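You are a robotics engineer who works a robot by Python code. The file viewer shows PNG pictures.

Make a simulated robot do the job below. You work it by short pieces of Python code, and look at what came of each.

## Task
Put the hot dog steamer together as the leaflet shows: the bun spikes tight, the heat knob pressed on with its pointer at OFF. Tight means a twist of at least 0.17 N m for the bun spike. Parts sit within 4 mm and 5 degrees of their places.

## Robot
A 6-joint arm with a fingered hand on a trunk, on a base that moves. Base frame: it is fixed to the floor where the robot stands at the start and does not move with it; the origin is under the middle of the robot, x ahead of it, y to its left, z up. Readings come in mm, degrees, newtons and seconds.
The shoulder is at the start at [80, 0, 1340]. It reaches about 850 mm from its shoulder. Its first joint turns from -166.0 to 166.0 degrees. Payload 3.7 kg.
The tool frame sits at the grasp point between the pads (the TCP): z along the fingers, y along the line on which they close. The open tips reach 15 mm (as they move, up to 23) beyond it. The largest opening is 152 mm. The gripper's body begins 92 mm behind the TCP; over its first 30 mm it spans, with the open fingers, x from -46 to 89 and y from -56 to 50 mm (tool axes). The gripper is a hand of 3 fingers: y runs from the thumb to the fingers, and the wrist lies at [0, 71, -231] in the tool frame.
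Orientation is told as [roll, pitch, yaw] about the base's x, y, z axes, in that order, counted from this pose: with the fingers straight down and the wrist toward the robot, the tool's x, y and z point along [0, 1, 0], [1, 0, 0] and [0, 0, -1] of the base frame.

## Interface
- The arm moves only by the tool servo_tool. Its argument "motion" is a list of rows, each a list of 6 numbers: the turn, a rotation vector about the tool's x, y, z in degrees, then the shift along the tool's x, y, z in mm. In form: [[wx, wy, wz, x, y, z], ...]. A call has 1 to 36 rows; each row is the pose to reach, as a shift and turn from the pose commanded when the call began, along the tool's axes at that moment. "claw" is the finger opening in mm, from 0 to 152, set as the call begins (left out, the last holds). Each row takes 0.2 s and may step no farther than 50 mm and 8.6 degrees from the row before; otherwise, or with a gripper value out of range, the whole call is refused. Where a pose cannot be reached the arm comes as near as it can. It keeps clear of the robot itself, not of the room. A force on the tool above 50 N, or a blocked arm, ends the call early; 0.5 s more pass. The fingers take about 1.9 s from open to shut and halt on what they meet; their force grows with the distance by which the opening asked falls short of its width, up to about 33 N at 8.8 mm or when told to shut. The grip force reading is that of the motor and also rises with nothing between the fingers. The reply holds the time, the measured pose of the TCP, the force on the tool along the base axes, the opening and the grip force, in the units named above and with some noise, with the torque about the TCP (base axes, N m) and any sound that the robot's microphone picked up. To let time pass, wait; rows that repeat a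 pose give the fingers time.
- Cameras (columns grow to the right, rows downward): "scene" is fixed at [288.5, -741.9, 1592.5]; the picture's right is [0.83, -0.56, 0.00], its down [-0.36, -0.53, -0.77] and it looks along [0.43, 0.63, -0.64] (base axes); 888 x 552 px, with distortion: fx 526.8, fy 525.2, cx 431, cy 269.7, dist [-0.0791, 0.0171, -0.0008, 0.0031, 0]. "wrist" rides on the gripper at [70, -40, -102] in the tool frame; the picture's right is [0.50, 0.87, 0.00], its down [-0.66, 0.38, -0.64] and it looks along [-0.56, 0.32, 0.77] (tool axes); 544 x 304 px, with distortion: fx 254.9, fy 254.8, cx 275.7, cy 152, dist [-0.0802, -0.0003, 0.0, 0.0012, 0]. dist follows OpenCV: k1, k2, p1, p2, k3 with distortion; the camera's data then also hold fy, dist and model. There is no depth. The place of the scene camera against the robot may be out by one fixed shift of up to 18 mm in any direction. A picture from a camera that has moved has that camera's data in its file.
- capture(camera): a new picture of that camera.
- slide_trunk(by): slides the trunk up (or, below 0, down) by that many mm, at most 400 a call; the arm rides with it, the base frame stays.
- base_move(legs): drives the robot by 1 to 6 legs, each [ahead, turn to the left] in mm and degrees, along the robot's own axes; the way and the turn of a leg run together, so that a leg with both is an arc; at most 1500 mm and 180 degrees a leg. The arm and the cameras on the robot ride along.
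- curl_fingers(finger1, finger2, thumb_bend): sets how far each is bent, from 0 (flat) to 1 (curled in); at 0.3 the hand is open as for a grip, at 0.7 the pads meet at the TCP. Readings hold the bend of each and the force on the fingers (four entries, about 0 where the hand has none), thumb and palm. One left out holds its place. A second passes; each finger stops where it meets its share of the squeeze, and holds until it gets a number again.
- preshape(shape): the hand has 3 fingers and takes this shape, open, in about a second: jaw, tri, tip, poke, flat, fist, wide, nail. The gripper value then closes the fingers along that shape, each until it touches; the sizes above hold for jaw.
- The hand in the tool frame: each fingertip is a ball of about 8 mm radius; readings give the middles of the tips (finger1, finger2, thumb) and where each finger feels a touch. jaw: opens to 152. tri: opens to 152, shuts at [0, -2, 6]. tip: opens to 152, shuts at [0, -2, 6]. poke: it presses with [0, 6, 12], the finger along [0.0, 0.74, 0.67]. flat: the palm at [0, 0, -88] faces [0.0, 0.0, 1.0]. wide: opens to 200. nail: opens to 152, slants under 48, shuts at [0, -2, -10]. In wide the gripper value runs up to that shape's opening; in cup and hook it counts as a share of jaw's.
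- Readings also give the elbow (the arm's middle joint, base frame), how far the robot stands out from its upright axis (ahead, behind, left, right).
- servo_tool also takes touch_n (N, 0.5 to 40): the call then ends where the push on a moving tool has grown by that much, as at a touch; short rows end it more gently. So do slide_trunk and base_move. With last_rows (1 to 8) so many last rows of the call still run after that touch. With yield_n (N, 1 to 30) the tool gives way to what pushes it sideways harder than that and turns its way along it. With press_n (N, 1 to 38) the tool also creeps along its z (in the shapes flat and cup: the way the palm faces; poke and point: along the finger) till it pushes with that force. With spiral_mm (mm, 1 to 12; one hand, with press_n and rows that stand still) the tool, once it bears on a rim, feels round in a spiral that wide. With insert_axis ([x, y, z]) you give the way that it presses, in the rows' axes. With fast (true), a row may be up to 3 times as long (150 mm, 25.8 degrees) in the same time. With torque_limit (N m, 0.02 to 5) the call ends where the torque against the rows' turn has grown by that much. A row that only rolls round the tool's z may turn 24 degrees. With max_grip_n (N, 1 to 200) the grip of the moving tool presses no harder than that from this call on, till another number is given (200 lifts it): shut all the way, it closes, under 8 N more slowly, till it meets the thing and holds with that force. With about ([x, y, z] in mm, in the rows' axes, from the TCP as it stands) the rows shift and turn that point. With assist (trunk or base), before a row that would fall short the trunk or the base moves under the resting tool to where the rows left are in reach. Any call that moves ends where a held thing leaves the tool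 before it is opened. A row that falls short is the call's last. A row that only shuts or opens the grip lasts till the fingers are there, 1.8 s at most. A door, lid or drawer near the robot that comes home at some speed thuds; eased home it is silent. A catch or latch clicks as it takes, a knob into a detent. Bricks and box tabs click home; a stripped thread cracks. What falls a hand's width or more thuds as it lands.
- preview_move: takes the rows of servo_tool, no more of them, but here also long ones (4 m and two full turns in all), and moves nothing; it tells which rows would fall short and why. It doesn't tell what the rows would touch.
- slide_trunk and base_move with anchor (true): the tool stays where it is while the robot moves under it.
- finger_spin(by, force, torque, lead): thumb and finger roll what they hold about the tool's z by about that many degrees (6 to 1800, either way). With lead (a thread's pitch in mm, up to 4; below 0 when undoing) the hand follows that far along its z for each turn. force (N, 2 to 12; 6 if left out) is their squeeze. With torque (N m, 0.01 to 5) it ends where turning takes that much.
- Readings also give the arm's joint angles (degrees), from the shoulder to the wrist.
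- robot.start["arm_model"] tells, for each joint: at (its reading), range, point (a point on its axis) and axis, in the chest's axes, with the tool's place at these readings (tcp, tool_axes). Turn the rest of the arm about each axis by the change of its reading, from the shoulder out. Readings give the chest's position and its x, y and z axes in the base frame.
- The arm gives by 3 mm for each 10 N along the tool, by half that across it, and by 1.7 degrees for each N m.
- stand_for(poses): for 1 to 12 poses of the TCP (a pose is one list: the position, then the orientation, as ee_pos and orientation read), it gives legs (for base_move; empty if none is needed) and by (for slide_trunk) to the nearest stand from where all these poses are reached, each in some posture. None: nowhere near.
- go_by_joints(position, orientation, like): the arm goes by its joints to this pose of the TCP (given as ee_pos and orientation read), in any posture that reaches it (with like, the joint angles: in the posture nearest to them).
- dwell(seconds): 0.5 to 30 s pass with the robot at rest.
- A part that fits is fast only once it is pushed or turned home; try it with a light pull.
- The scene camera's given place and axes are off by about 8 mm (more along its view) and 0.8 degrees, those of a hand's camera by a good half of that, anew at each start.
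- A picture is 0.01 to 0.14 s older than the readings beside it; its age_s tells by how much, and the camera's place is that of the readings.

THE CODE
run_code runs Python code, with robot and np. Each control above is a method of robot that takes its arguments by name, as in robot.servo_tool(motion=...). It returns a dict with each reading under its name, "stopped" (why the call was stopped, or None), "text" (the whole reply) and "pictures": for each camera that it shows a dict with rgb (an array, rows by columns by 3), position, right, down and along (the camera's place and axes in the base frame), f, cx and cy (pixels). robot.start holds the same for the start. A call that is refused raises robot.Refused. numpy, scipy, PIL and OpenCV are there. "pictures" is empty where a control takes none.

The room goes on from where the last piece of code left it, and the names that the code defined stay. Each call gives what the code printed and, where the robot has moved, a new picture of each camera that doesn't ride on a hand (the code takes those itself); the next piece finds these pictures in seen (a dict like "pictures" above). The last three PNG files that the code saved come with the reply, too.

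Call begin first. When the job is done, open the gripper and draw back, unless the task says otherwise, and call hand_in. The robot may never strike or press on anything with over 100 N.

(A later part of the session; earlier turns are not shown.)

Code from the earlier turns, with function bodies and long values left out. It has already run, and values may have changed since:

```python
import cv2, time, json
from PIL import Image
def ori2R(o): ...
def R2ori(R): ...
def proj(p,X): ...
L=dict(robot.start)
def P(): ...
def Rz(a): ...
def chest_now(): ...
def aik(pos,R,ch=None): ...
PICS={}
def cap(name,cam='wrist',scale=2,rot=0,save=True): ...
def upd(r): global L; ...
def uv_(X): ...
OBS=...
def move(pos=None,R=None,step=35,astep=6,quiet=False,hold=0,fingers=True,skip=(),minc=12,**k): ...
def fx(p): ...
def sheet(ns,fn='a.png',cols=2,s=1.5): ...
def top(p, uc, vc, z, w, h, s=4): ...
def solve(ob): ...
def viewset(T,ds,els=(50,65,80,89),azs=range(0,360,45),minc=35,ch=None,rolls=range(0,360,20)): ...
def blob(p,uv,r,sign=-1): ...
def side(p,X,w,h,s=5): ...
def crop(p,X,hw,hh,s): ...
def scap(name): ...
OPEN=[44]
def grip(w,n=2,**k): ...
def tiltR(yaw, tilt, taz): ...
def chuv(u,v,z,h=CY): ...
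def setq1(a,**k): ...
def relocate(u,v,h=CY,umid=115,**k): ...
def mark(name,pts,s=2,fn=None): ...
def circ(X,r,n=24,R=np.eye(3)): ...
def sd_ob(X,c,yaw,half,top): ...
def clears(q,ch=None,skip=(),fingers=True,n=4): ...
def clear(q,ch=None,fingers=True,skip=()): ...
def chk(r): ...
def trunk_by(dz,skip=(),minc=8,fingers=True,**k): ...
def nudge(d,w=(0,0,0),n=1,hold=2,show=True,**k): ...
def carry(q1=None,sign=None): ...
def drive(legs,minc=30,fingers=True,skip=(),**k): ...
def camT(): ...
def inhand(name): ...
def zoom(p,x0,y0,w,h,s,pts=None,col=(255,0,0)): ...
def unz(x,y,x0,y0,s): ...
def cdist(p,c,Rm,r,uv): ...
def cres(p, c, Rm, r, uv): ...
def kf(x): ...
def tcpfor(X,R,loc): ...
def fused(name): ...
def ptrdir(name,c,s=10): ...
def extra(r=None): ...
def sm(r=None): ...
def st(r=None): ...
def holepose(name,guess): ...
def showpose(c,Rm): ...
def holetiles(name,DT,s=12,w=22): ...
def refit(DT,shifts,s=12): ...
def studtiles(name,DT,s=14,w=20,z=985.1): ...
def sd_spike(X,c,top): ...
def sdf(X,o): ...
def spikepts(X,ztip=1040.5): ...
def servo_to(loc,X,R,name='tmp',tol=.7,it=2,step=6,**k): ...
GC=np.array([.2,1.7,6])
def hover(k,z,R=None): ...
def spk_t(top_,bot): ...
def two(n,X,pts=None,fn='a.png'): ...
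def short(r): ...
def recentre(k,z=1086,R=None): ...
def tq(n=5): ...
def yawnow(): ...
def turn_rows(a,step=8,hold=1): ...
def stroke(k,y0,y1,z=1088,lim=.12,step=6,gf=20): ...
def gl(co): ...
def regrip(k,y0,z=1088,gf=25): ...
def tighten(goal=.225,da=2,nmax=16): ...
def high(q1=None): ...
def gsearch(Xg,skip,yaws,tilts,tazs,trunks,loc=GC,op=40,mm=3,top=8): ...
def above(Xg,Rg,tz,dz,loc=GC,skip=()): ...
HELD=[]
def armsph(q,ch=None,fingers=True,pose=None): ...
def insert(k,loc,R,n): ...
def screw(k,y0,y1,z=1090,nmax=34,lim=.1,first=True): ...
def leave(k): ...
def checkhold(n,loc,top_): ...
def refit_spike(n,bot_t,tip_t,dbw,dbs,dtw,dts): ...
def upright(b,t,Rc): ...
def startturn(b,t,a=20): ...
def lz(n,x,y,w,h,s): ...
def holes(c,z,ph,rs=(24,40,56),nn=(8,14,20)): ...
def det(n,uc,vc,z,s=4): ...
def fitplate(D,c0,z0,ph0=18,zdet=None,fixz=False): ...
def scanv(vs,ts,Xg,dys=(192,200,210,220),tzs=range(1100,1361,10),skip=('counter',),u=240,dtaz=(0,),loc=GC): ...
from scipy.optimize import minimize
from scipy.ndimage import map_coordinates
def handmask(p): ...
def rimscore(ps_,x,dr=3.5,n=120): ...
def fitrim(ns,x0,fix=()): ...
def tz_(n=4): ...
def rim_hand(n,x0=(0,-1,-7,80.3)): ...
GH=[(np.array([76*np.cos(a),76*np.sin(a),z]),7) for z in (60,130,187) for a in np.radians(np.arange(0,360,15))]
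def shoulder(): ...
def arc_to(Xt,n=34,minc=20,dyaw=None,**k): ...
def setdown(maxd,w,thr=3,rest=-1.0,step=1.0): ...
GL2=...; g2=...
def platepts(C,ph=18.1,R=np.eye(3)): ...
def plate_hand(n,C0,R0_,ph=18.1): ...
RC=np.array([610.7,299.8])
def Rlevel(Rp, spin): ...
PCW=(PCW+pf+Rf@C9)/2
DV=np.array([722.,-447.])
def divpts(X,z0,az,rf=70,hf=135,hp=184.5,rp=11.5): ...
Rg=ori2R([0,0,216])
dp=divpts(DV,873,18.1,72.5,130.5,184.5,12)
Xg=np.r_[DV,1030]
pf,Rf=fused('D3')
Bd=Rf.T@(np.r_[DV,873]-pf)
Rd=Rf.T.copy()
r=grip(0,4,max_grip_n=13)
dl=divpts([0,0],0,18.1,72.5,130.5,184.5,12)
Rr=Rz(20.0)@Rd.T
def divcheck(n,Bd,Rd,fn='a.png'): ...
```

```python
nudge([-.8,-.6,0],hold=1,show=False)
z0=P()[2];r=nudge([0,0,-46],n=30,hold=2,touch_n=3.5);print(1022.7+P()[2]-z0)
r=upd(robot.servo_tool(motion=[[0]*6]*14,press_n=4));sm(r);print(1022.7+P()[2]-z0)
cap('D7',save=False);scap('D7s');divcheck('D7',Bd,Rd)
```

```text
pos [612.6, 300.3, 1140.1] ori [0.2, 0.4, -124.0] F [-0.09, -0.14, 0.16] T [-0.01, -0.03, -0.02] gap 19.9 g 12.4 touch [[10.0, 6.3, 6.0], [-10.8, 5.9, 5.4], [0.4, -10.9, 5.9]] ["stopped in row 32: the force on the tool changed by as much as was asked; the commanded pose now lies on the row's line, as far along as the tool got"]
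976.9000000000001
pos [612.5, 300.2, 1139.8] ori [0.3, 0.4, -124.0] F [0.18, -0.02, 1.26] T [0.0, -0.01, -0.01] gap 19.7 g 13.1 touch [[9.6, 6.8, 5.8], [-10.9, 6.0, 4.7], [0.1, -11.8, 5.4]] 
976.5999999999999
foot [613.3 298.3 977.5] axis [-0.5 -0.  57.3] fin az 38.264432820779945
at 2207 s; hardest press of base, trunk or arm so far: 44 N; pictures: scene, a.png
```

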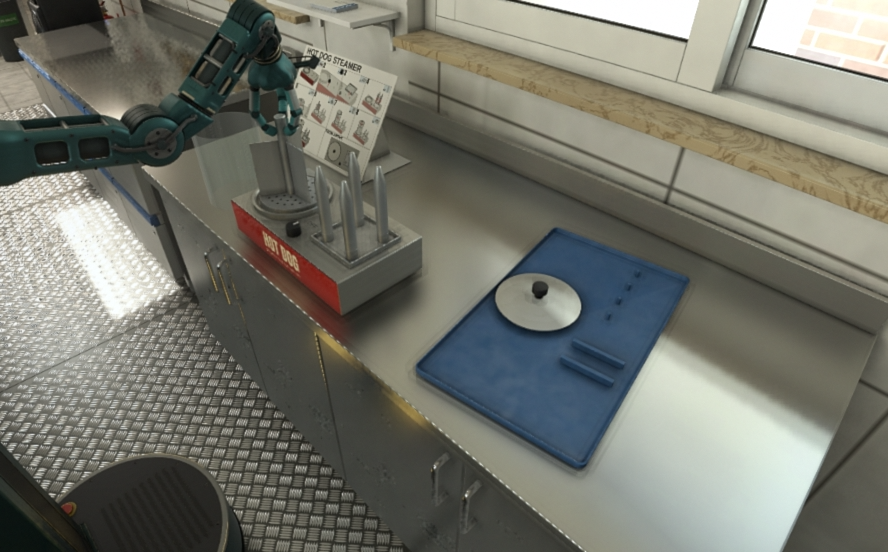

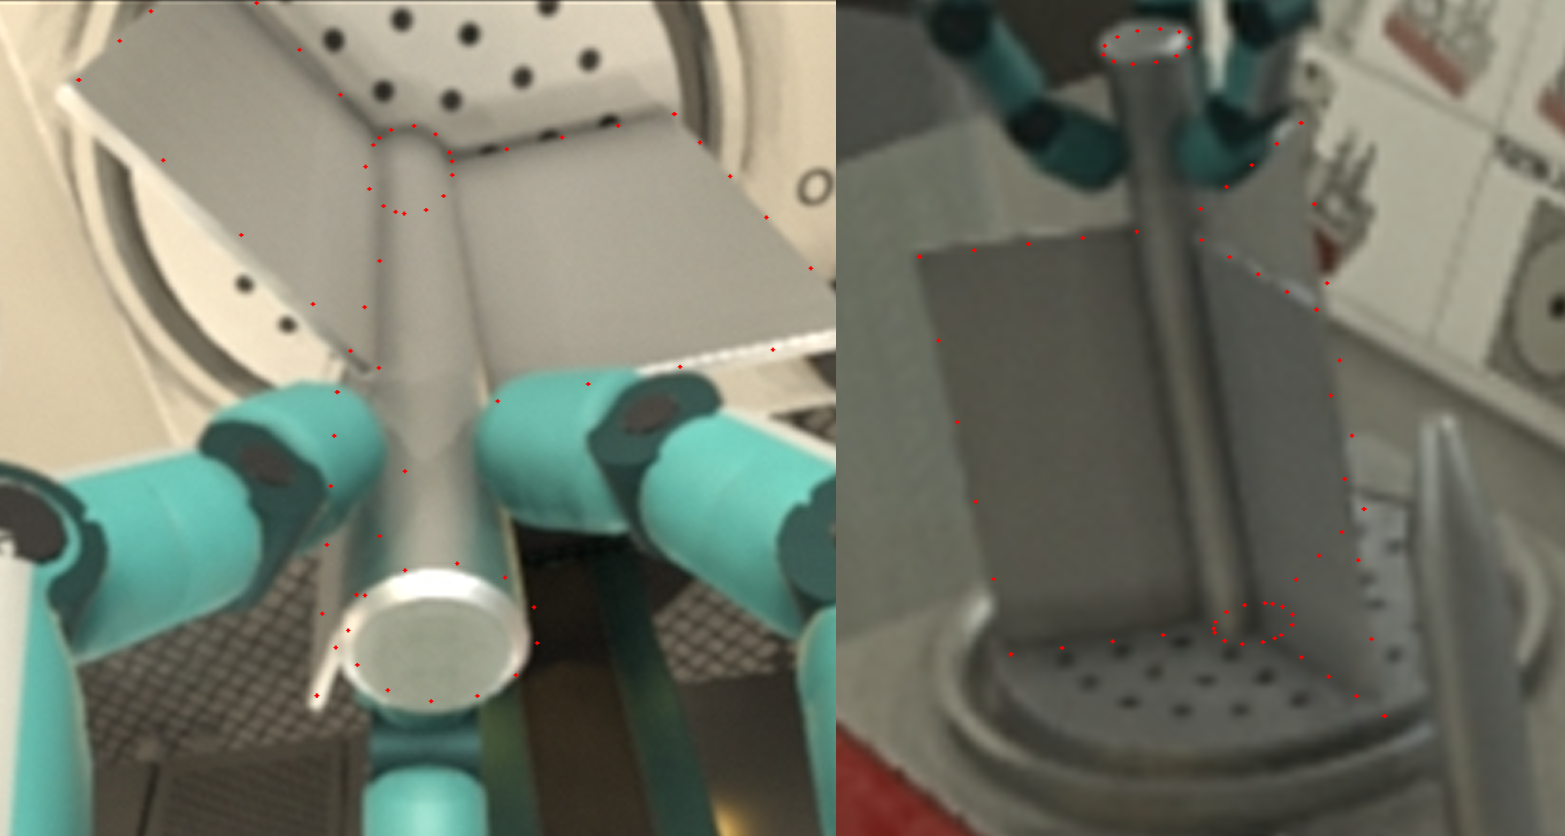

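```python
HELD[:]=[];grip(44,4);trunk_by(65);upd(robot.dwell(seconds=.5));cap('D8',save=False);scap('D8s')
dp=divpts(PCW,980.6,39.5,72.5,130.5,184.5,12)
p=fx('D8s');u,v=proj(p,PCW+[0,0,80])
Image.fromarray(np.hstack([zoom(fx('D8'),175,0,220,220,3.8,dp),zoom(p,int(u-48),int(v-50),96,110,7.6,dp)])).save('a.png')
uc,vc=uv_(PCW)[:2];Image.fromarray(top('D8',uc,vc,1111,180,180,5)).save('b.png')
```

```text
t 2209.9 pos [612.6, 301.0, 1204.5] ori [0.3, 0.4, -124.0] F [-1.0, 0.2, 0.0] gap 45.6 g 0.1 q [3.3, 69.5, 0.0, 61.9, 29.7, -100.5, 144.6]
at 2210 s; hardest press of base, trunk or arm so far: 44 N; pictures: scene, a.png, b.png
```

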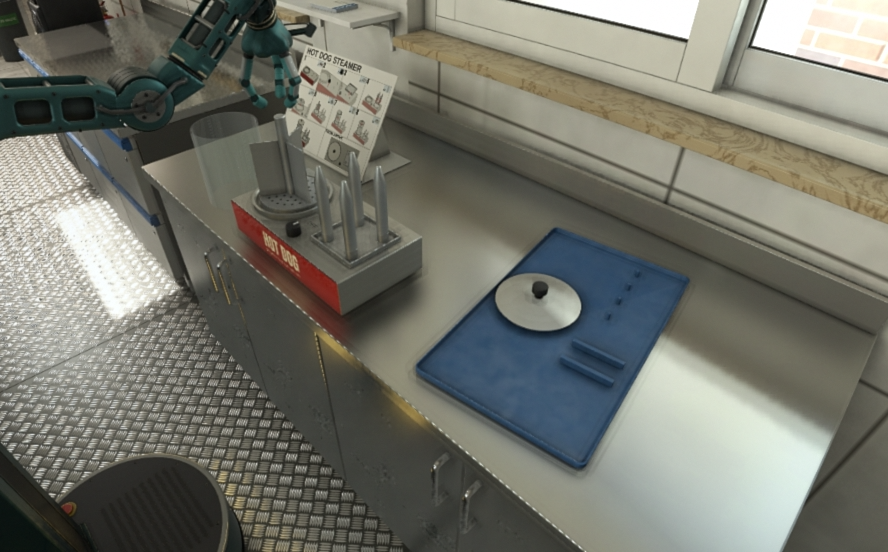

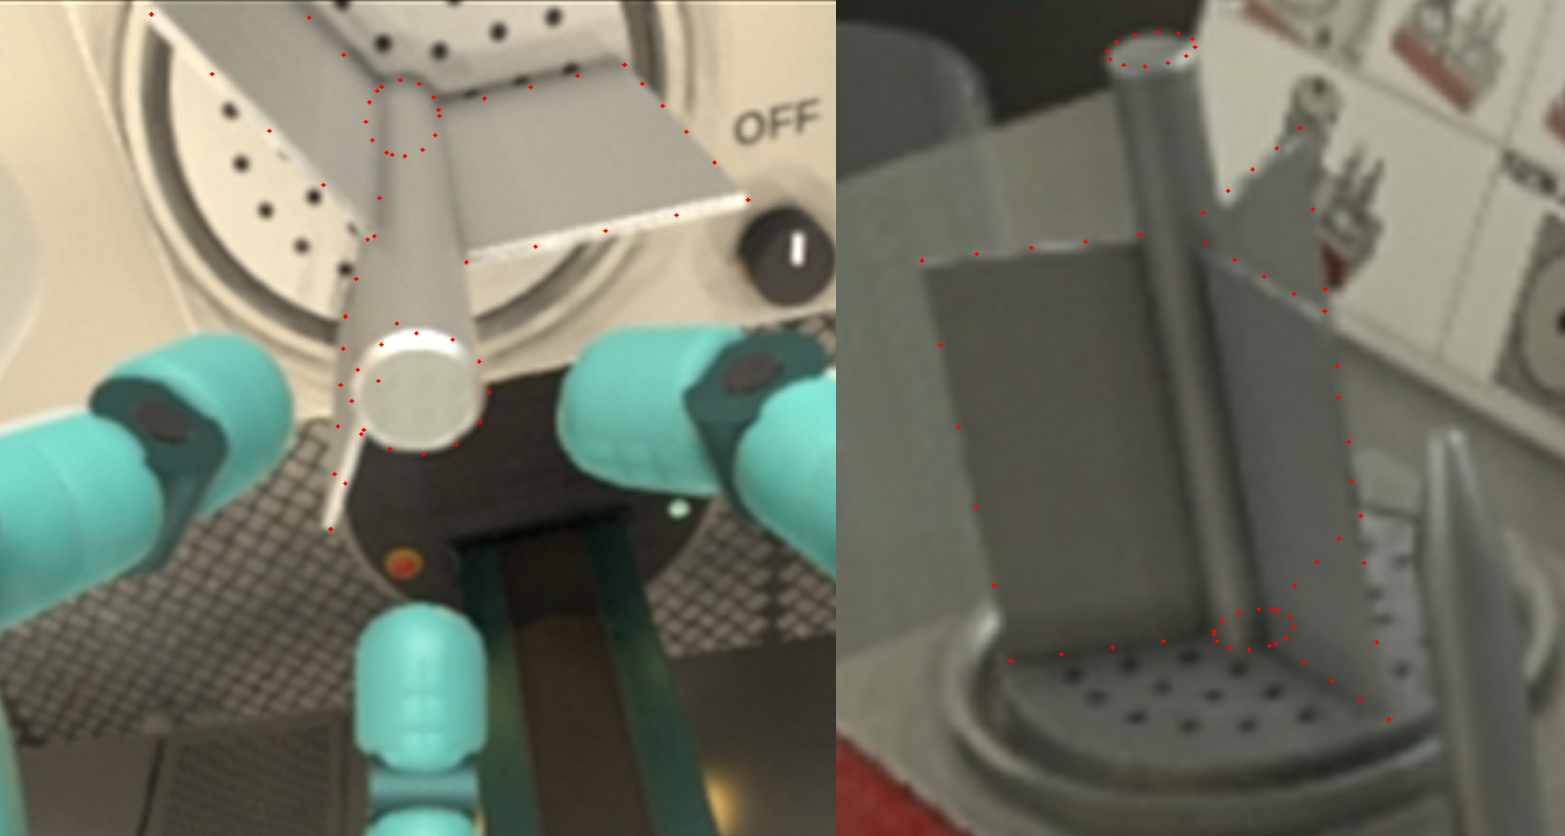

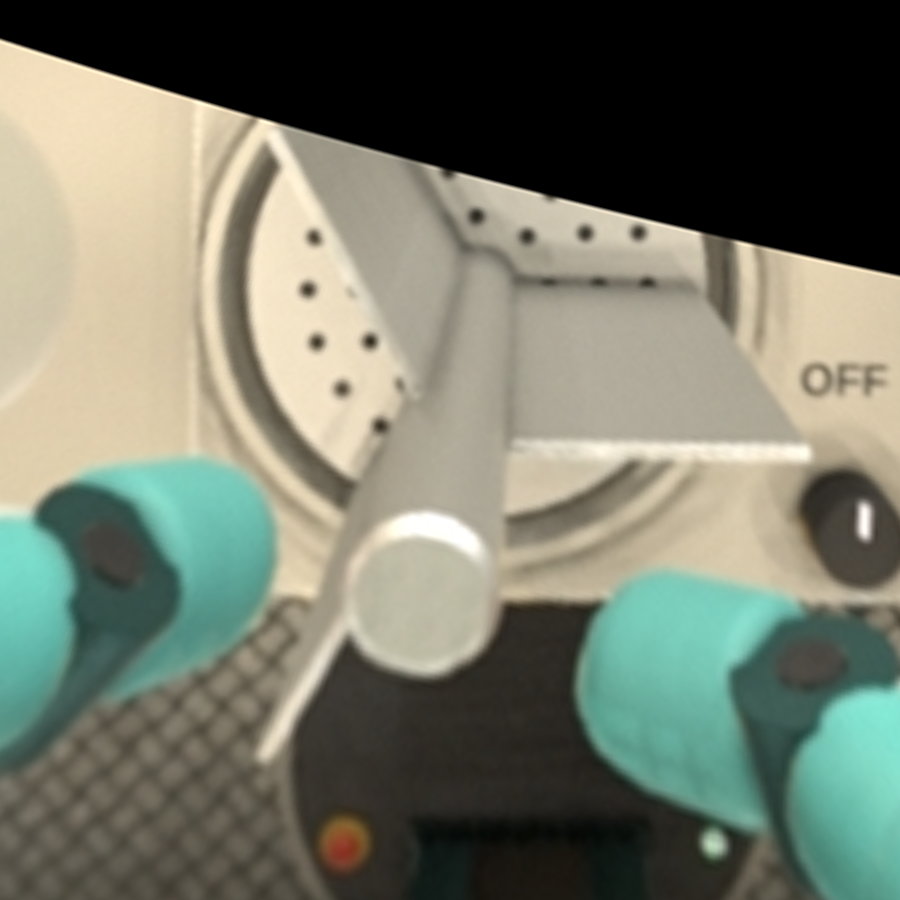

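```python
OBS['divp']=('c',PCW[:2],13,1166);OBS['divf']=('c',PCW[:2],73,1112)
trunk_by(1472-chest_now()[2]);setq1(-35);relocate(-22,305);upd(robot.dwell(seconds=.5));c=chest_now();sh=shoulder()
r=upd(robot.preshape(shape='wide'));r=grip(200,8,max_grip_n=8)
for nm,X_ in (('glass',GL2),('ring',PCW[:2])):
    d=X_-sh;az=np.degrees(np.arctan2(d[1],d[0]));print(nm,np.linalg.norm(d),az)
    for tz in (1130,1145):
        for dy in (208,215,222):
            Rr=ori2R([0,0,az+dy]);ch=(c[0],c[1],tz+(nm=='ring')*96,c[3])
            print('  ',tz,dy,[(round(m),np.round(q).tolist(),clears(q,ch,('glass',),n=2)) for m,q in aik(np.r_[X_,1063+(nm=='ring')*96],Rr,ch) if q[6]>0 and q[3]>8 and m>0][:1])
```

```text
t 2212.3 pos [613.6, 300.7, 1300.7] ori [0.3, 0.4, -124.0] F [-0.3, -0.3, 0.4] gap 45.6 g 0.1 q [3.4, 69.6, 0.0, 61.8, 29.7, -100.5, 144.6] 
t 2214.2 pos [405.2, 638.9, 1300.0] ori [0.2, 0.3, -85.8] F [-0.1, -0.1, 0.4] gap 45.5 g 0.0 q [-35.2, 69.6, 0.0, 61.8, 29.5, -100.5, 144.9] 
   base [ -19.6  302.6 1469.4] 8.8 clear (120, 'tip', 'divp') gap 45.5 0.1
glass 598.9207266079064 24.50245581431573
   1130 208 [(11, [-12.0, 82.0, 0.0, 58.0, 20.0, -104.0, 160.0], [(73, 'tip', 'ring'), (75, 'tip', 'divf')])]
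   1130 215 [(11, [-11.0, 83.0, 0.0, 56.0, 25.0, -104.0, 154.0], [(75, 'tip', 'ring'), (80, 'tip', 'divf')])]
   1130 222 [(10, [-11.0, 84.0, 0.0, 53.0, 29.0, -105.0, 149.0], [(79, 'tip', 'ring'), (87, 'tip', 'divf')])]
   1145 208 [(12, [-12.0, 79.0, 0.0, 60.0, 20.0, -103.0, 160.0], [(73, 'tip', 'ring'), (75, 'tip', 'divf')])]
   1145 215 [(11, [-11.0, 80.0, 0.0, 58.0, 25.0, -104.0, 154.0], [(75, 'tip', 'ring'), (80, 'tip', 'divf')])]
   1145 222 [(10, [-11.0, 81.0, 0.0, 55.0, 29.0, -105.0, 149.0], [(79, 'tip', 'ring'), (87, 'tip', 'divf')])]
ring 605.5120782943112 -0.713145194286705
   1130 208 [(13, [13.0, 83.0, 0.0, 55.0, 20.0, -102.0, 159.0], [(45, 'tip', 'divf'), (66, 'finger', 'divp')])]
   1130 215 [(13, [14.0, 84.0, 0.0, 52.0, 25.0, -102.0, 153.0], [(45, 'tip', 'divf'), (66, 'finger', 'divp')])]
   1130 222 [(12, [14.0, 85.0, 0.0, 49.0, 29.0, -103.0, 148.0], [(45, 'tip', 'divf'), (66, 'finger', 'divp')])]
   1145 208 [(13, [13.0, 80.0, 0.0, 57.0, 20.0, -102.0, 159.0], [(45, 'tip', 'divf'), (66, 'finger', 'divp')])]
   1145 215 [(13, [14.0, 81.0, 0.0, 55.0, 25.0, -102.0, 153.0], [(45, 'tip', 'divf'), (66, 'finger', 'divp')])]
   1145 222 [(12, [14.0, 83.0, 0.0, 52.0, 29.0, -103.0, 148.0], [(45, 'tip', 'divf'), (66, 'finger', 'divp')])]
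at 2227 s; hardest press of base, trunk or arm so far: 44 N; pictures: scene
```

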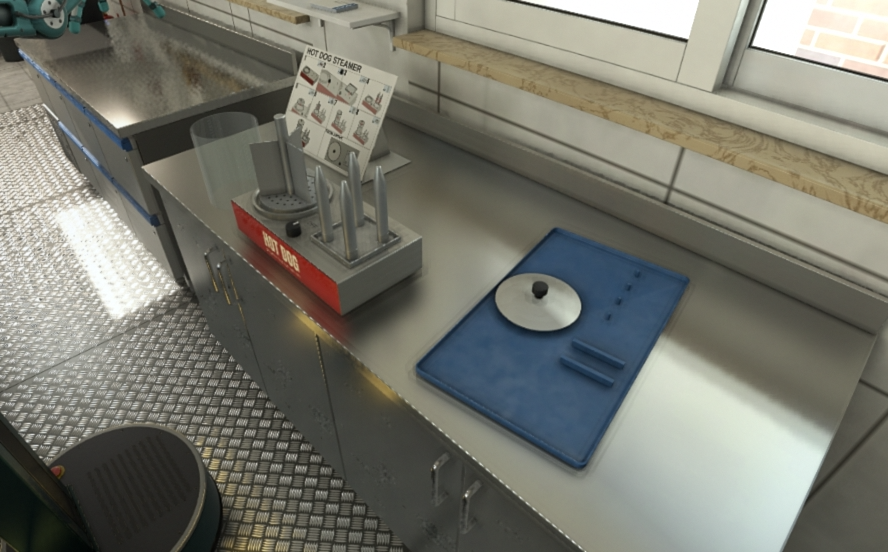

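```python
d=GL2-sh;azg=np.degrees(np.arctan2(d[1],d[0]));Rg=ori2R([0,0,azg+214])
above(np.r_[GL2,1063],Rg,1135,120,loc=[0,0,0]);upd(robot.dwell(seconds=.5));cap('H0',save=False)
trunk_by(-65);upd(robot.dwell(seconds=.5));cap('H1',save=False)
g2=fitrim(['G10','G11','G11s','H0','H1'],g2,fix=(3,));GL2=g2[:2].copy()
trunk_by(1063-P()[2],skip=('glass',),touch_n=4)
servo_to([0,-.6,0],np.r_[GL2,g2[2]-8.5],Rg,'H2',tol=.6);st()
r=grip(178,6,max_grip_n=6);r=grip(0,10,max_grip_n=6);sm(r);print(r['finger forces'])
cap('H3',save=False);print(rim_hand('H3'));sheet(['H1','H3'],'a.png')
```

```text
t 2228.1 pos [547.5, 566.0, 1300.6] ori [0.0, 0.8, -110.5] F [0.8, 0.6, -1.3] gap 199.5 g 0.1 q [-11.3, 69.2, 0.0, 62.7, 30.3, -101.0, 144.8] 
t 2229.4 pos [552.3, 556.6, 1397.4] ori [-0.1, 0.1, -121.5] F [0.0, -0.4, -0.1] gap 199.5 g 0.1 q [-11.5, 81.6, 0.0, 57.0, 24.3, -103.9, 155.2] 
t 2232.7 pos [551.5, 556.4, 1183.7] ori [-0.1, 0.1, -121.5] F [0.2, -1.0, -1.0] gap 199.5 g 0.1 q [-11.6, 81.8, 0.0, 57.0, 24.3, -103.9, 155.2] 
t 2234.6 pos [551.6, 557.1, 1118.0] ori [-0.1, 0.1, -121.5] F [0.1, -0.8, 0.0] gap 199.5 g 0.1 q [-11.5, 81.4, 0.0, 57.5, 24.3, -104.1, 155.3] 
[ 552.2  554.7 1070.8   80.3] 1798
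t 2239.3 pos [551.3, 557.1, 1063.4] ori [-0.1, 0.1, -121.5] F [0.1, 0.5, -0.1] gap 199.5 g 0.1 q [-11.6, 81.9, 0.0, 56.9, 24.3, -104.0, 155.3] 
t 2239.9 pos [552.9, 553.6, 1062.3] ori [-0.1, 0.1, -121.5] F [0.4, 1.0, -0.7] gap 199.5 g 0.2 q [-11.2, 81.7, 0.0, 57.0, 24.5, -104.0, 155.0] 
pos [551.4, 553.6, 1063.3] ori [-0.1, 0.0, -121.5] F [-0.71, -0.27, 1.0] T [-0.04, 0.02, -0.01] gap 162.9 g 6.5 touch [[70.0, 39.8, -8.5], [-72.3, 41.7, -7.8], [0.2, -81.0, -5.9]] 
[5.7, 6.6, 0.1, 0.1, 5.0, 0.0]
(array([-0.9,  0.3, -7.8]), 972)
at 2245 s; hardest press of base, trunk or arm so far: 44 N; pictures: scene, a.png
```

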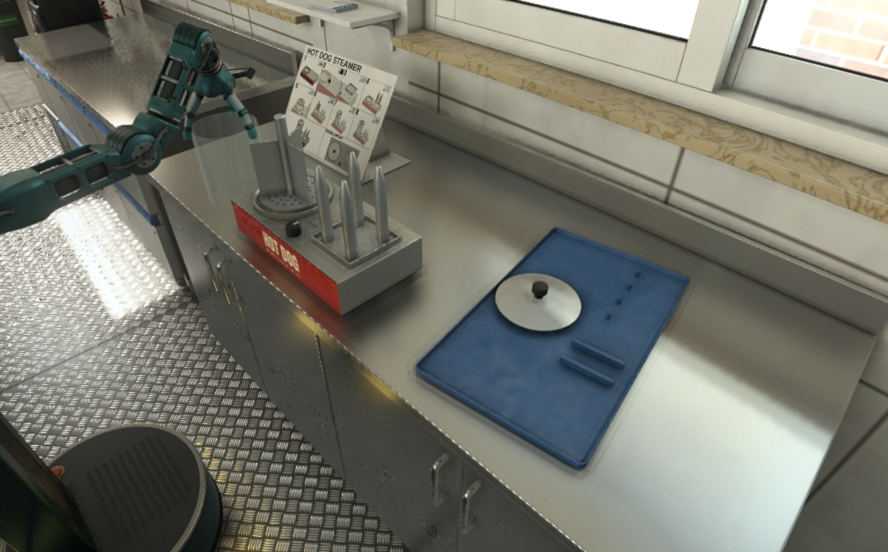

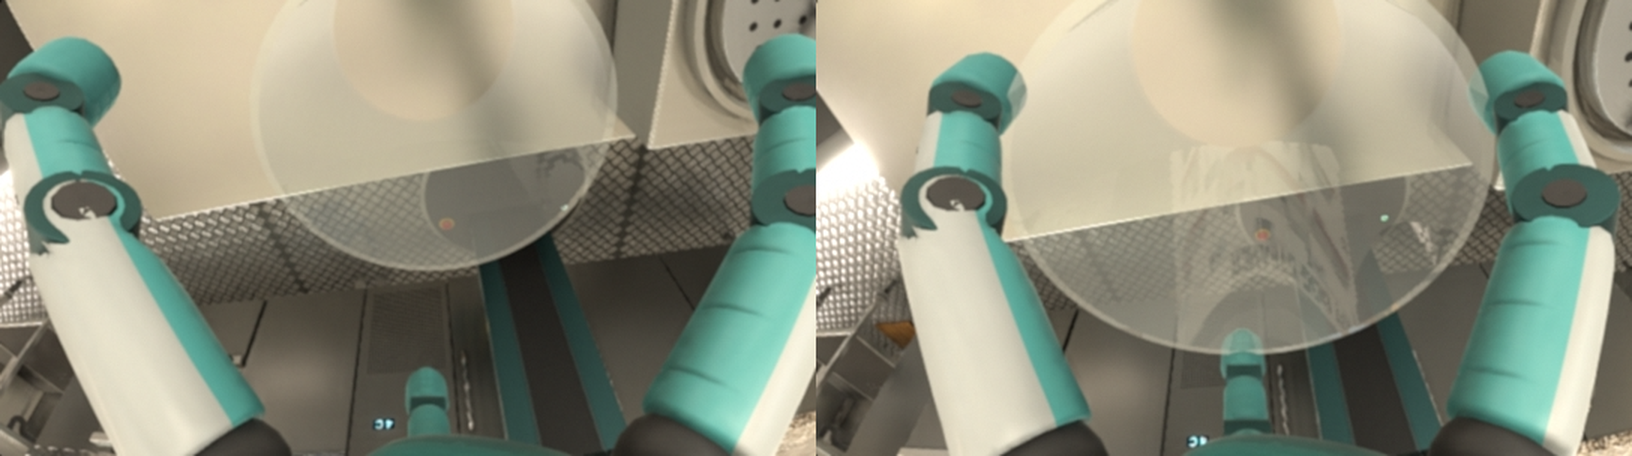

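```python
r=grip(0,5,max_grip_n=16);sm(r)
del OBS['glass'];HELD[:]=GH;OPEN[0]=162
r=nudge([0,0,9],n=7,hold=3);tz_(2);cap('H4',save=False)
def bottom_hand(ns,z=194,r0=78.4,x0=(0,0),fitr=False):
    data=[]
    for n in ns:
        p_=inhand(n);a=cv2.GaussianBlur(p_['rgb'].astype('f'),(0,0),.6);data.append((p_,a))
    def sc(y):
        r_=y[2] if fitr else r0;s=0
        for p_,a in data:
            vs=[]
            for dr in (-1.6,1.6):
                uv=proj(p_,circ([y[0],y[1],z],r_+dr,180));vs.append(np.array([map_coordinates(a[...,k],[uv[:,1],uv[:,0]],order=1,cval=np.nan) for k in range(3)]))
            d=(vs[1]-vs[0]).mean(0);s+=np.nansum(np.clip(d,-4,14))
        return -s
    y0=np.r_[x0,r0] if fitr else np.array(x0,float)
    best=min((minimize(sc,y0+d,method='Nelder-Mead',options=dict(initial_simplex=y0+d+np.vstack([np.zeros(len(y0)),np.eye(len(y0))]),xatol=.03,fatol=.2)) for d in np.random.default_rng(1).normal(0,1.5,(8,len(y0)))),key=lambda s:s.fun)
    print(ns,np.round(best.x,1),round(-best.fun));return best.x
bottom_hand(['G4'],193,fitr=True);bottom_hand(['G8'],194,fitr=True);bottom_hand(['H3'],192.7,fitr=True);bb=bottom_hand(['H4'],194,fitr=True);print(rim_hand('H4'))
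Image.fromarray(zoom(inhand('H4'),190,0,180,120,6,circ([bb[0],bb[1],194],bb[2],48))).save('a.png')
```

```text
pos [551.4, 553.5, 1063.5] ori [-0.2, 0.1, -121.5] F [-0.22, -0.97, 1.77] T [-0.01, 0.07, -0.03] gap 156.9 g 16.4 touch [[70.0, 39.7, -6.8], [-72.1, 40.7, -7.4], [-0.4, -81.1, -4.8]] 
pos [552.8, 555.1, 1068.7] ori [-0.1, 0.0, -121.5] F [-0.22, 0.17, -8.59] T [0.0, -0.01, 0.0] gap 156.2 g 16.2 touch [[70.1, 38.9, -5.4], [-72.3, 40.4, -6.8], [-0.5, -80.7, -5.3]] 
2249.5 touch z [-5.8 -5.7 -5.6] F [ 0.2 -0.1 -8.6] g 15.8 [17.5, 17.0, 0.0, 0.0, 16.7, 0.1] []
['G4'] [-2.1 -0.1 77.3] 1441
['G8'] [-0.9  2.7 77.7] 1679
['H3'] [ 0.5  5.2 73.6] 201
['H4'] [ 0.1  2.5 75.8] 451
(array([-0.8, -0.4, -6.6]), 932)
at 2249 s; hardest press of base, trunk or arm so far: 44 N; pictures: scene, a.png
```

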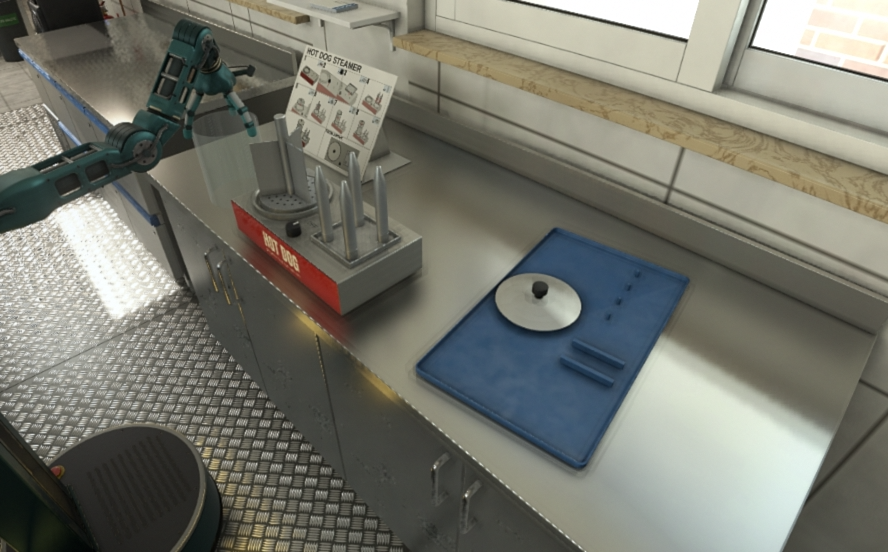

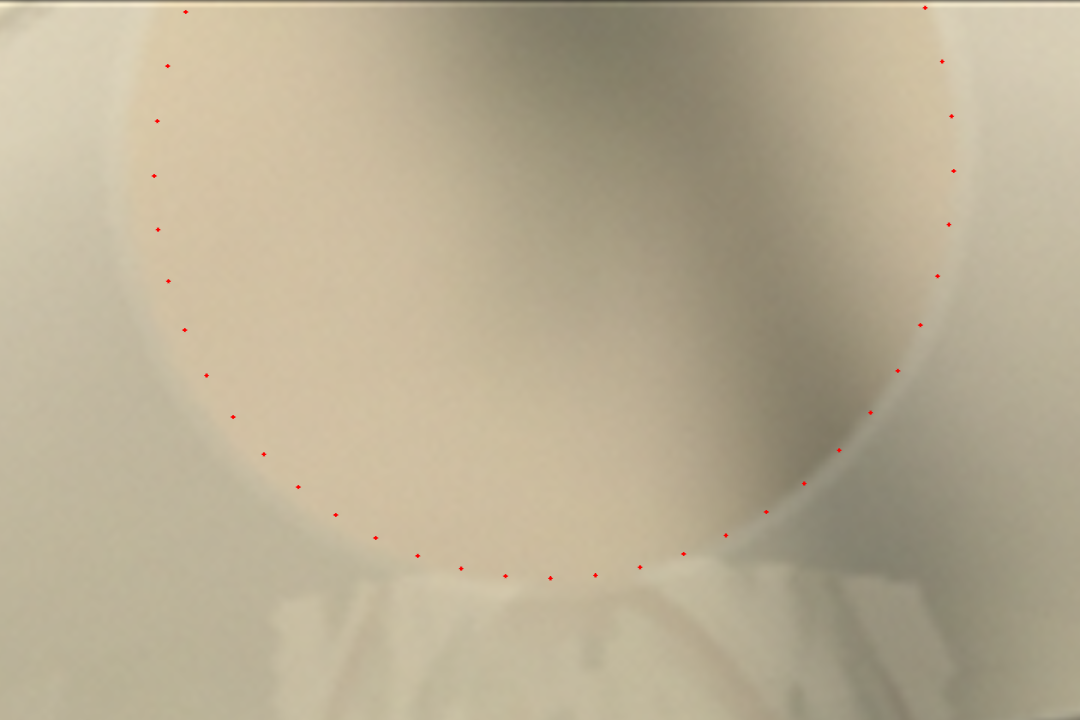

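```python
def bottom_hand(ns,z=194,r0=77.6,x0=(0,0),fitr=False,wv=(-1,0,1)):
    data=[(inhand(n),cv2.GaussianBlur(PICS[n]['rgb'].astype('f')@np.array(wv,'f'),(0,0),.7)) for n in ns]
    def sc(y):
        r_=y[2] if fitr else r0;s=0
        for p_,a in data:
            vs=[map_coordinates(a,proj(p_,circ([y[0],y[1],z],r_+dr,180)).T[::-1],order=1,cval=np.nan) for dr in (-1.6,1.6)]
            s+=np.nansum(np.clip(vs[1]-vs[0],-4,14))
        return -s
    y0=np.r_[x0,r0] if fitr else np.array(x0,float)
    best=min((minimize(sc,y0+d,method='Nelder-Mead',options=dict(initial_simplex=y0+d+np.vstack([np.zeros(len(y0)),np.eye(len(y0))]),xatol=.03,fatol=.2)) for d in np.random.default_rng(1).normal(0,1.5,(8,len(y0)))),key=lambda s:s.fun)
    print(ns,np.round(best.x,1),round(-best.fun));return best.x
bottom_hand(['H3'],192.7,fitr=True);bottom_hand(['H4'],194,fitr=True);bottom_hand(['H4'],194)
chk(nudge([0,0,20],n=8,hold=0));trunk_by(1468-chest_now()[2]);tz_(2);cap('H5',save=False);bb=bottom_hand(['H5'],194.5)
print('bottom z',P()[2]-195)
arc_to(PCW[:2],n=24,minc=18);tz_(2);cap('H6',save=False);bb=bottom_hand(['H6'],194.5,fitr=True);print(rim_hand('H6'))
Image.fromarray(zoom(inhand('H6'),190,0,180,120,6,circ([bb[0],bb[1],194.5],bb[2],48))).save('a.png')
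```

```text
['H3'] [-1.4  0.4 78.4] 610
['H4'] [-0.1 -0.3 78.3] 695
['H4'] [-0.5 -0.1] 662
pos [552.6, 554.9, 1090.2] ori [-0.1, 0.0, -121.5] F [0.9, -0.2, -8.8] T [-0.04, -0.03, -0.01] gap 156.6 g 16.0 touch [[70.1, 40.3, -5.6], [-72.1, 40.8, -5.6], [-0.2, -81.2, -5.1]] 
t 2256.9 pos [552.8, 554.7, 1424.4] ori [-0.1, 0.0, -121.5] F [0.5, 0.6, -9.0] gap 156.5 g 15.9 q [-11.3, 86.1, 0.0, 53.0, 24.4, -104.5, 155.2] 
2258.0 touch z [-5.9 -6.  -5. ] F [-0.1  0.  -8.9] g 16.4 [18.5, 14.3, 0.0, 0.0, 17.9, 0.1] []
['H5'] [ 1.9 -2.2] 301
bottom z 1229.6
clear (65, 'held', 'divp')
t 2266.4 pos [612.2, 301.3, 1426.5] ori [-0.1, -0.3, -146.4] F [0.5, -1.0, -8.4] gap 156.7 g 15.6 q [13.7, 87.8, 0.0, 49.0, 24.1, -102.6, 154.2] 
2267.4 touch z [-6.2 -6.1 -5.2] F [-0.  -0.3 -8.7] g 15.8 [18.1, 13.6, 0.0, 0.0, 18.0, 0.0] []
['H6'] [-2.7  2.4 78.8] 387
(array([-0.2, -1.4, -6.5]), 178)
at 2267 s; hardest press of base, trunk or arm so far: 44 N; pictures: scene, a.png
```

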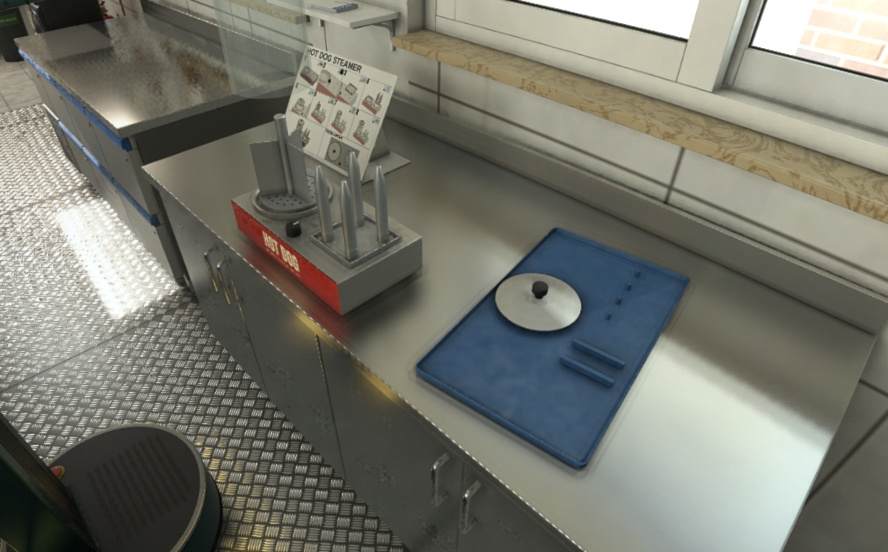

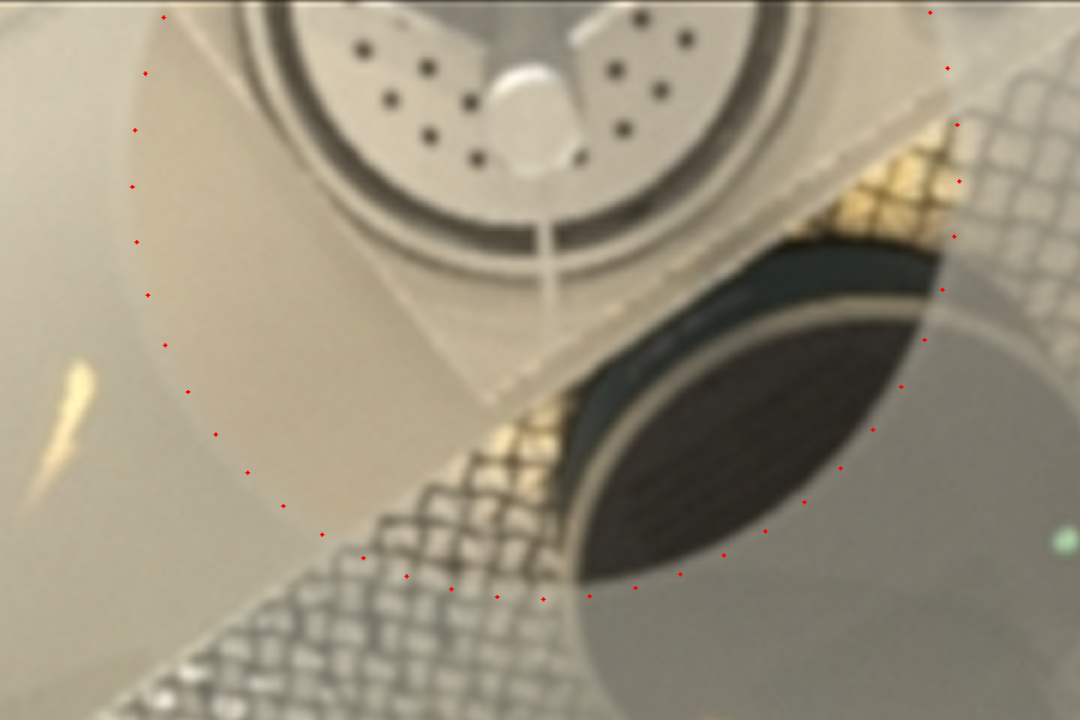

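```python
GB=np.array([0,-.3,194.5]);Rgl=ori2R([0,0,L['orientation'][2]]);RC2=(PCW[:2]+RC)/2;print(RC2)
trunk_by(-100,skip=('divp','divf'),touch_n=4)
servo_to(GB,np.r_[RC2,1125],Rgl,'H7',tol=.6,it=3);scap('H7s');st()
def glasscheck(n,fn='a.png'):
    bb=bottom_hand([n],194.5,r0=78.0,wv=(-.6,.4,1.4));pf,Rf=fused(n);b=pf+Rf@np.r_[bb[:2],194.5];print('bottom',b,'vs',RC2,'ori',R2ori(Rf))
    pts=np.vstack([circ(b,78,48),circ(np.r_[PCW[:2],980.6],76.2,60)]);p=fx(n+'s');u,v=proj(p,b)
    Image.fromarray(np.vstack([np.hstack([zoom(fx(n),195,0,170,110,4.7,pts),zoom(fx(n),195,0,170,110,4.7)])[:, :1590],np.hstack([zoom(p,int(u-53),int(v-30),106,60,7.5,circ(b,82,40)),zoom(p,int(u-53),int(v-30),106,60,7.5)])[:, :1590]])).save(fn);return b
b=glasscheck('H7')
```

```text
[611.4 299.7]
t 2274.5 pos [612.1, 299.3, 1325.5] ori [-0.1, -0.2, -146.4] F [-0.1, 0.4, -7.9] gap 156.6 g 16.2 q [13.7, 87.8, 0.0, 49.0, 24.1, -102.6, 154.2] 
t 2278.0 pos [612.2, 298.7, 1318.8] ori [0.1, 0.1, -146.4] F [0.3, -0.2, -9.1] gap 156.9 g 15.7 q [13.9, 86.2, 0.0, 51.4, 24.4, -102.9, 154.3] 
['H7'] [-2.2  0.9] 1280
bottom [ 610.   299.9 1124.6] vs [611.4 299.7] ori [   0.1    0.1 -146.4]
at 2278 s; hardest press of base, trunk or arm so far: 44 N; pictures: scene, a.png
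```

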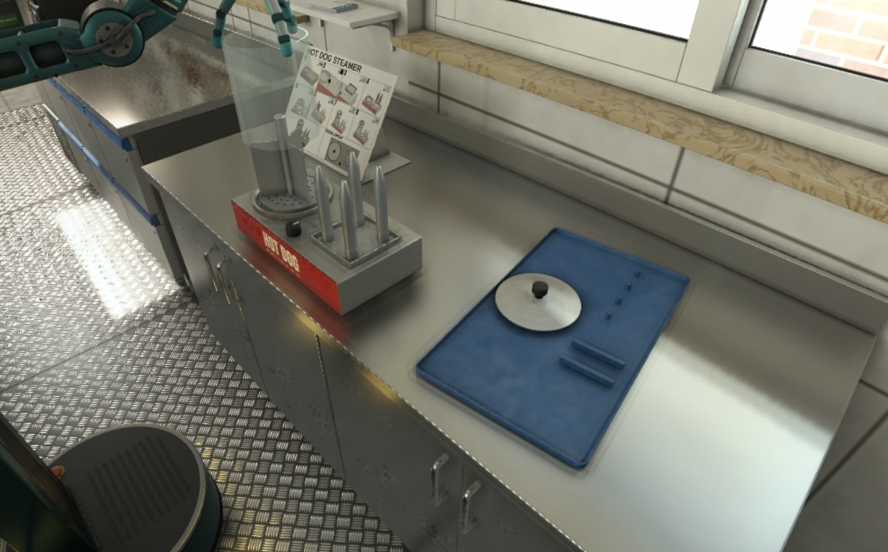

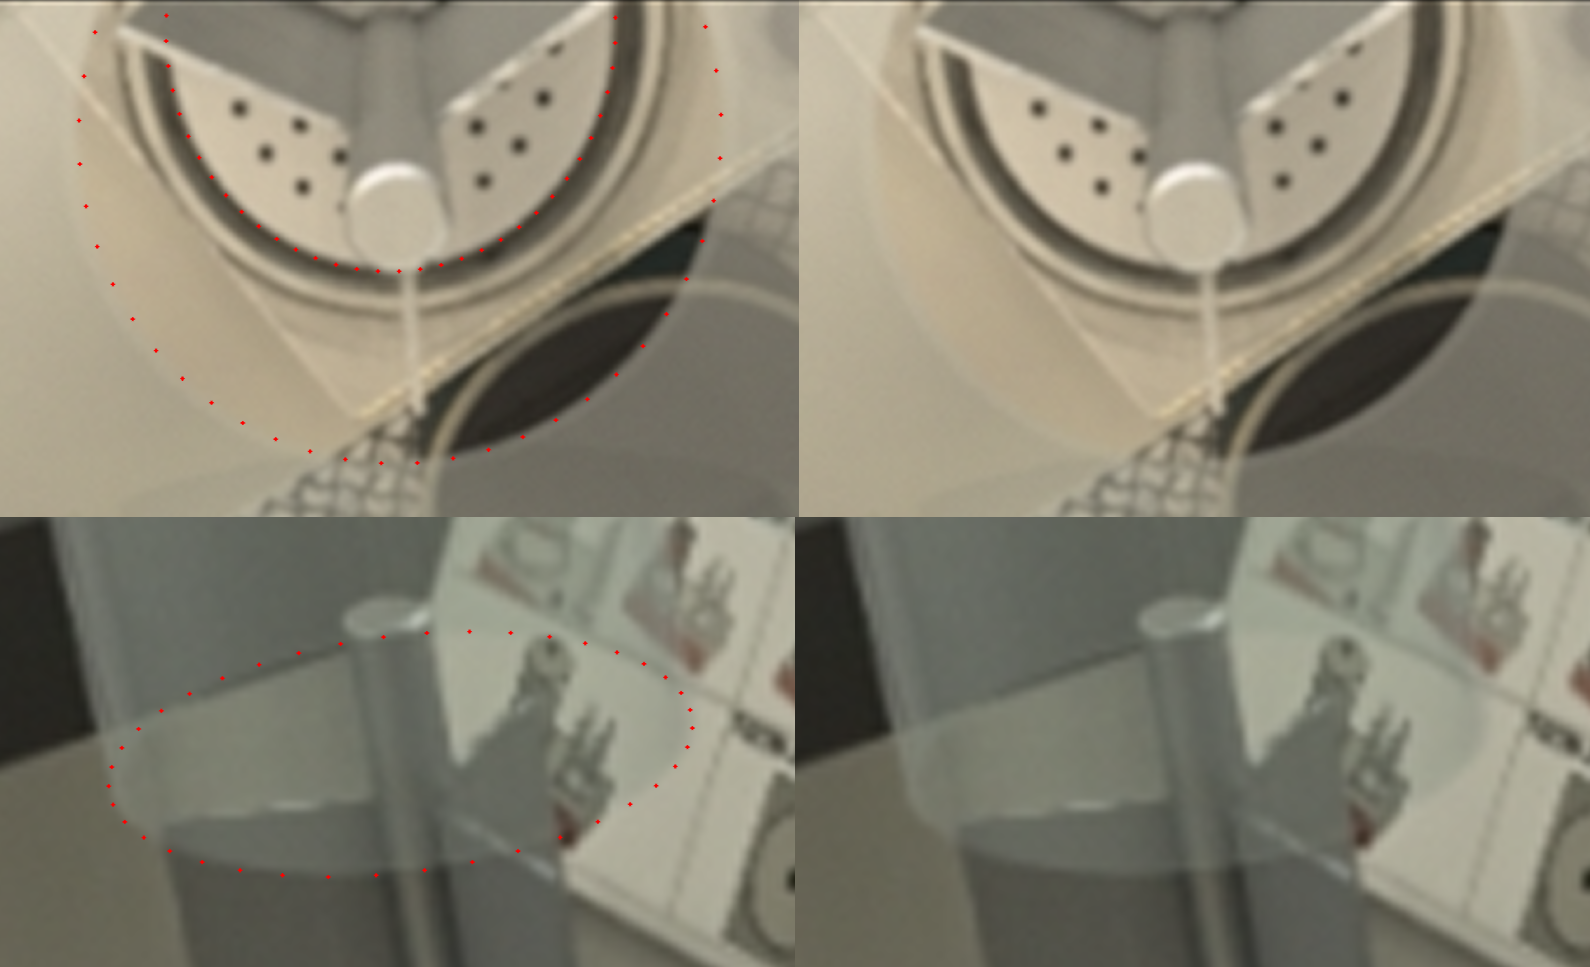

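```python
r=upd(robot.slide_trunk(by=-130.,touch_n=3));st(r)
if not r['stopped']:
    GB=np.array([-1.2,.3,194.5]);servo_to(GB,np.r_[RC2,990],Rgl,'H8',tol=.6,it=3,touch_n=4)
else: cap('H8',save=False)
scap('H8s');b=glasscheck('H8');tz_(2)
```

```text
t 2286.9 pos [611.2, 298.5, 1190.4] ori [-0.4, 0.0, -146.4] F [0.7, 0.6, -8.2] gap 156.9 g 16.4 q [14.0, 86.5, 0.0, 50.7, 24.7, -102.9, 154.4] 
['H8'] [-0.9 -0.6] 1046
bottom [614.5 300.3 990.2] vs [611.4 299.7] ori [   0.     0.1 -146.5]
2291.2 touch z [-6.5 -5.7 -4.9] F [-0.2 -0.1 -8.9] g 16.3 [16.7, 15.5, 0.1, 0.0, 17.9, 0.0] []
at 2291 s; hardest press of base, trunk or arm so far: 44 N; pictures: scene, a.png
```

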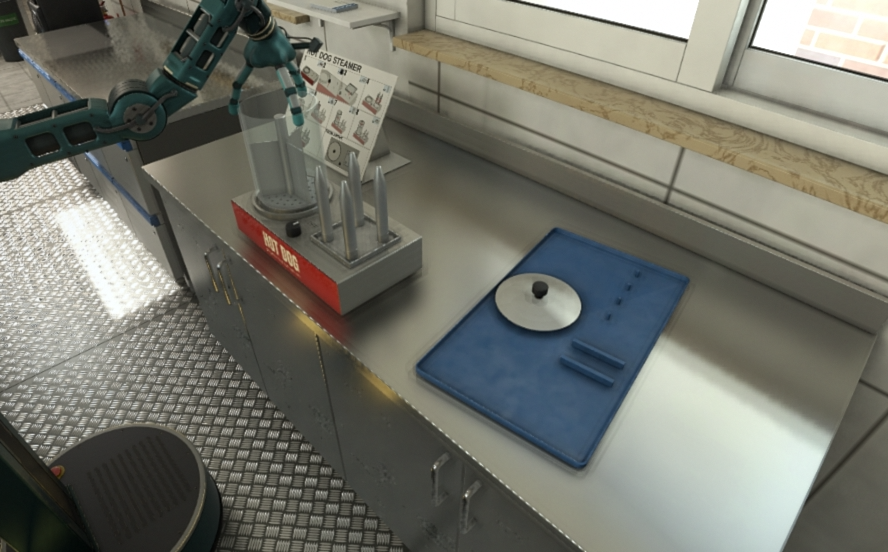

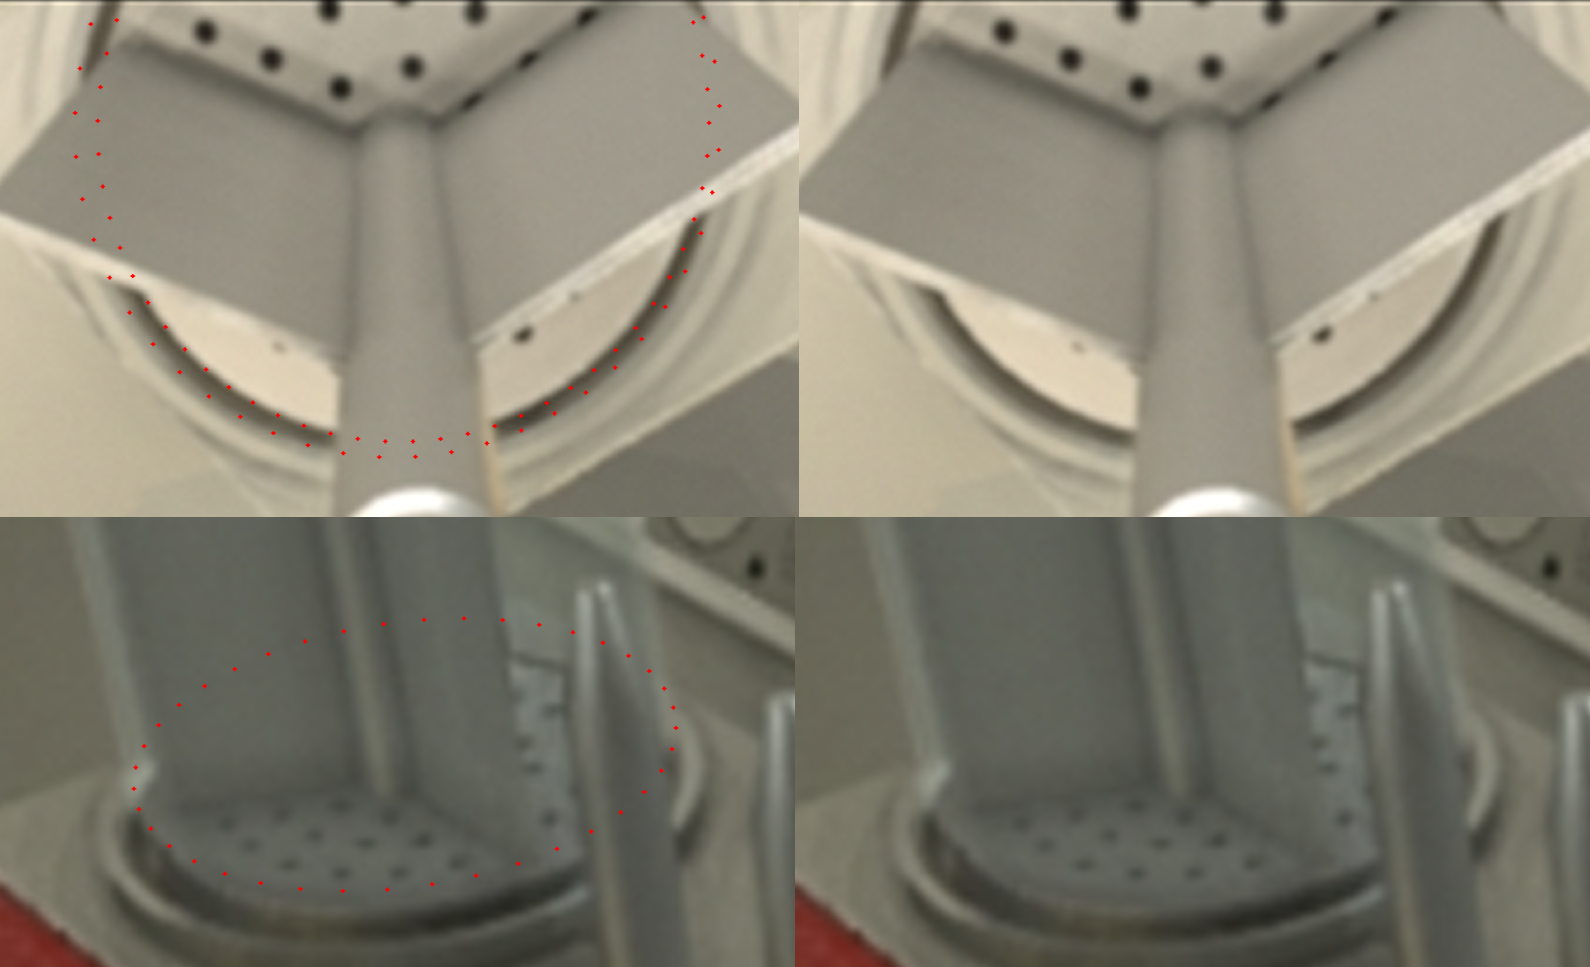

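```python
nudge([-.8,0,0],hold=1,show=False);z0=P()[2]
r=nudge([0,0,-30],n=30,hold=2,touch_n=3);print('bottom',990.2+P()[2]-z0)
r=upd(robot.dwell(seconds=.6));print(r['mean force'],r['wrist_torque'])
cap('H9',save=False);scap('H9s');b=glasscheck('H9')
```

```text
pos [612.4, 299.5, 1160.2] ori [0.0, 0.1, -146.4] F [-0.6, -0.2, -8.8] T [-0.03, -0.01, 0.03] gap 156.8 g 15.8 touch [[70.2, 39.2, -5.7], [-71.8, 40.1, -5.5], [0.2, -80.5, -4.9]] ["stopped in row 29: the force on the tool changed by as much as was asked; the commanded pose now lies on the row's line, as far along as the tool got"]
bottom 965.8000000000002
[0.08, -0.11, -8.58] [-0.02, 0.03, 0.0]
['H9'] [-0.  -0.3] 322
bottom [612.9 300.1 965.5] vs [611.4 299.7] ori [   0.     0.1 -146.4]
at 2299 s; hardest press of base, trunk or arm so far: 44 N; pictures: scene, a.png
```

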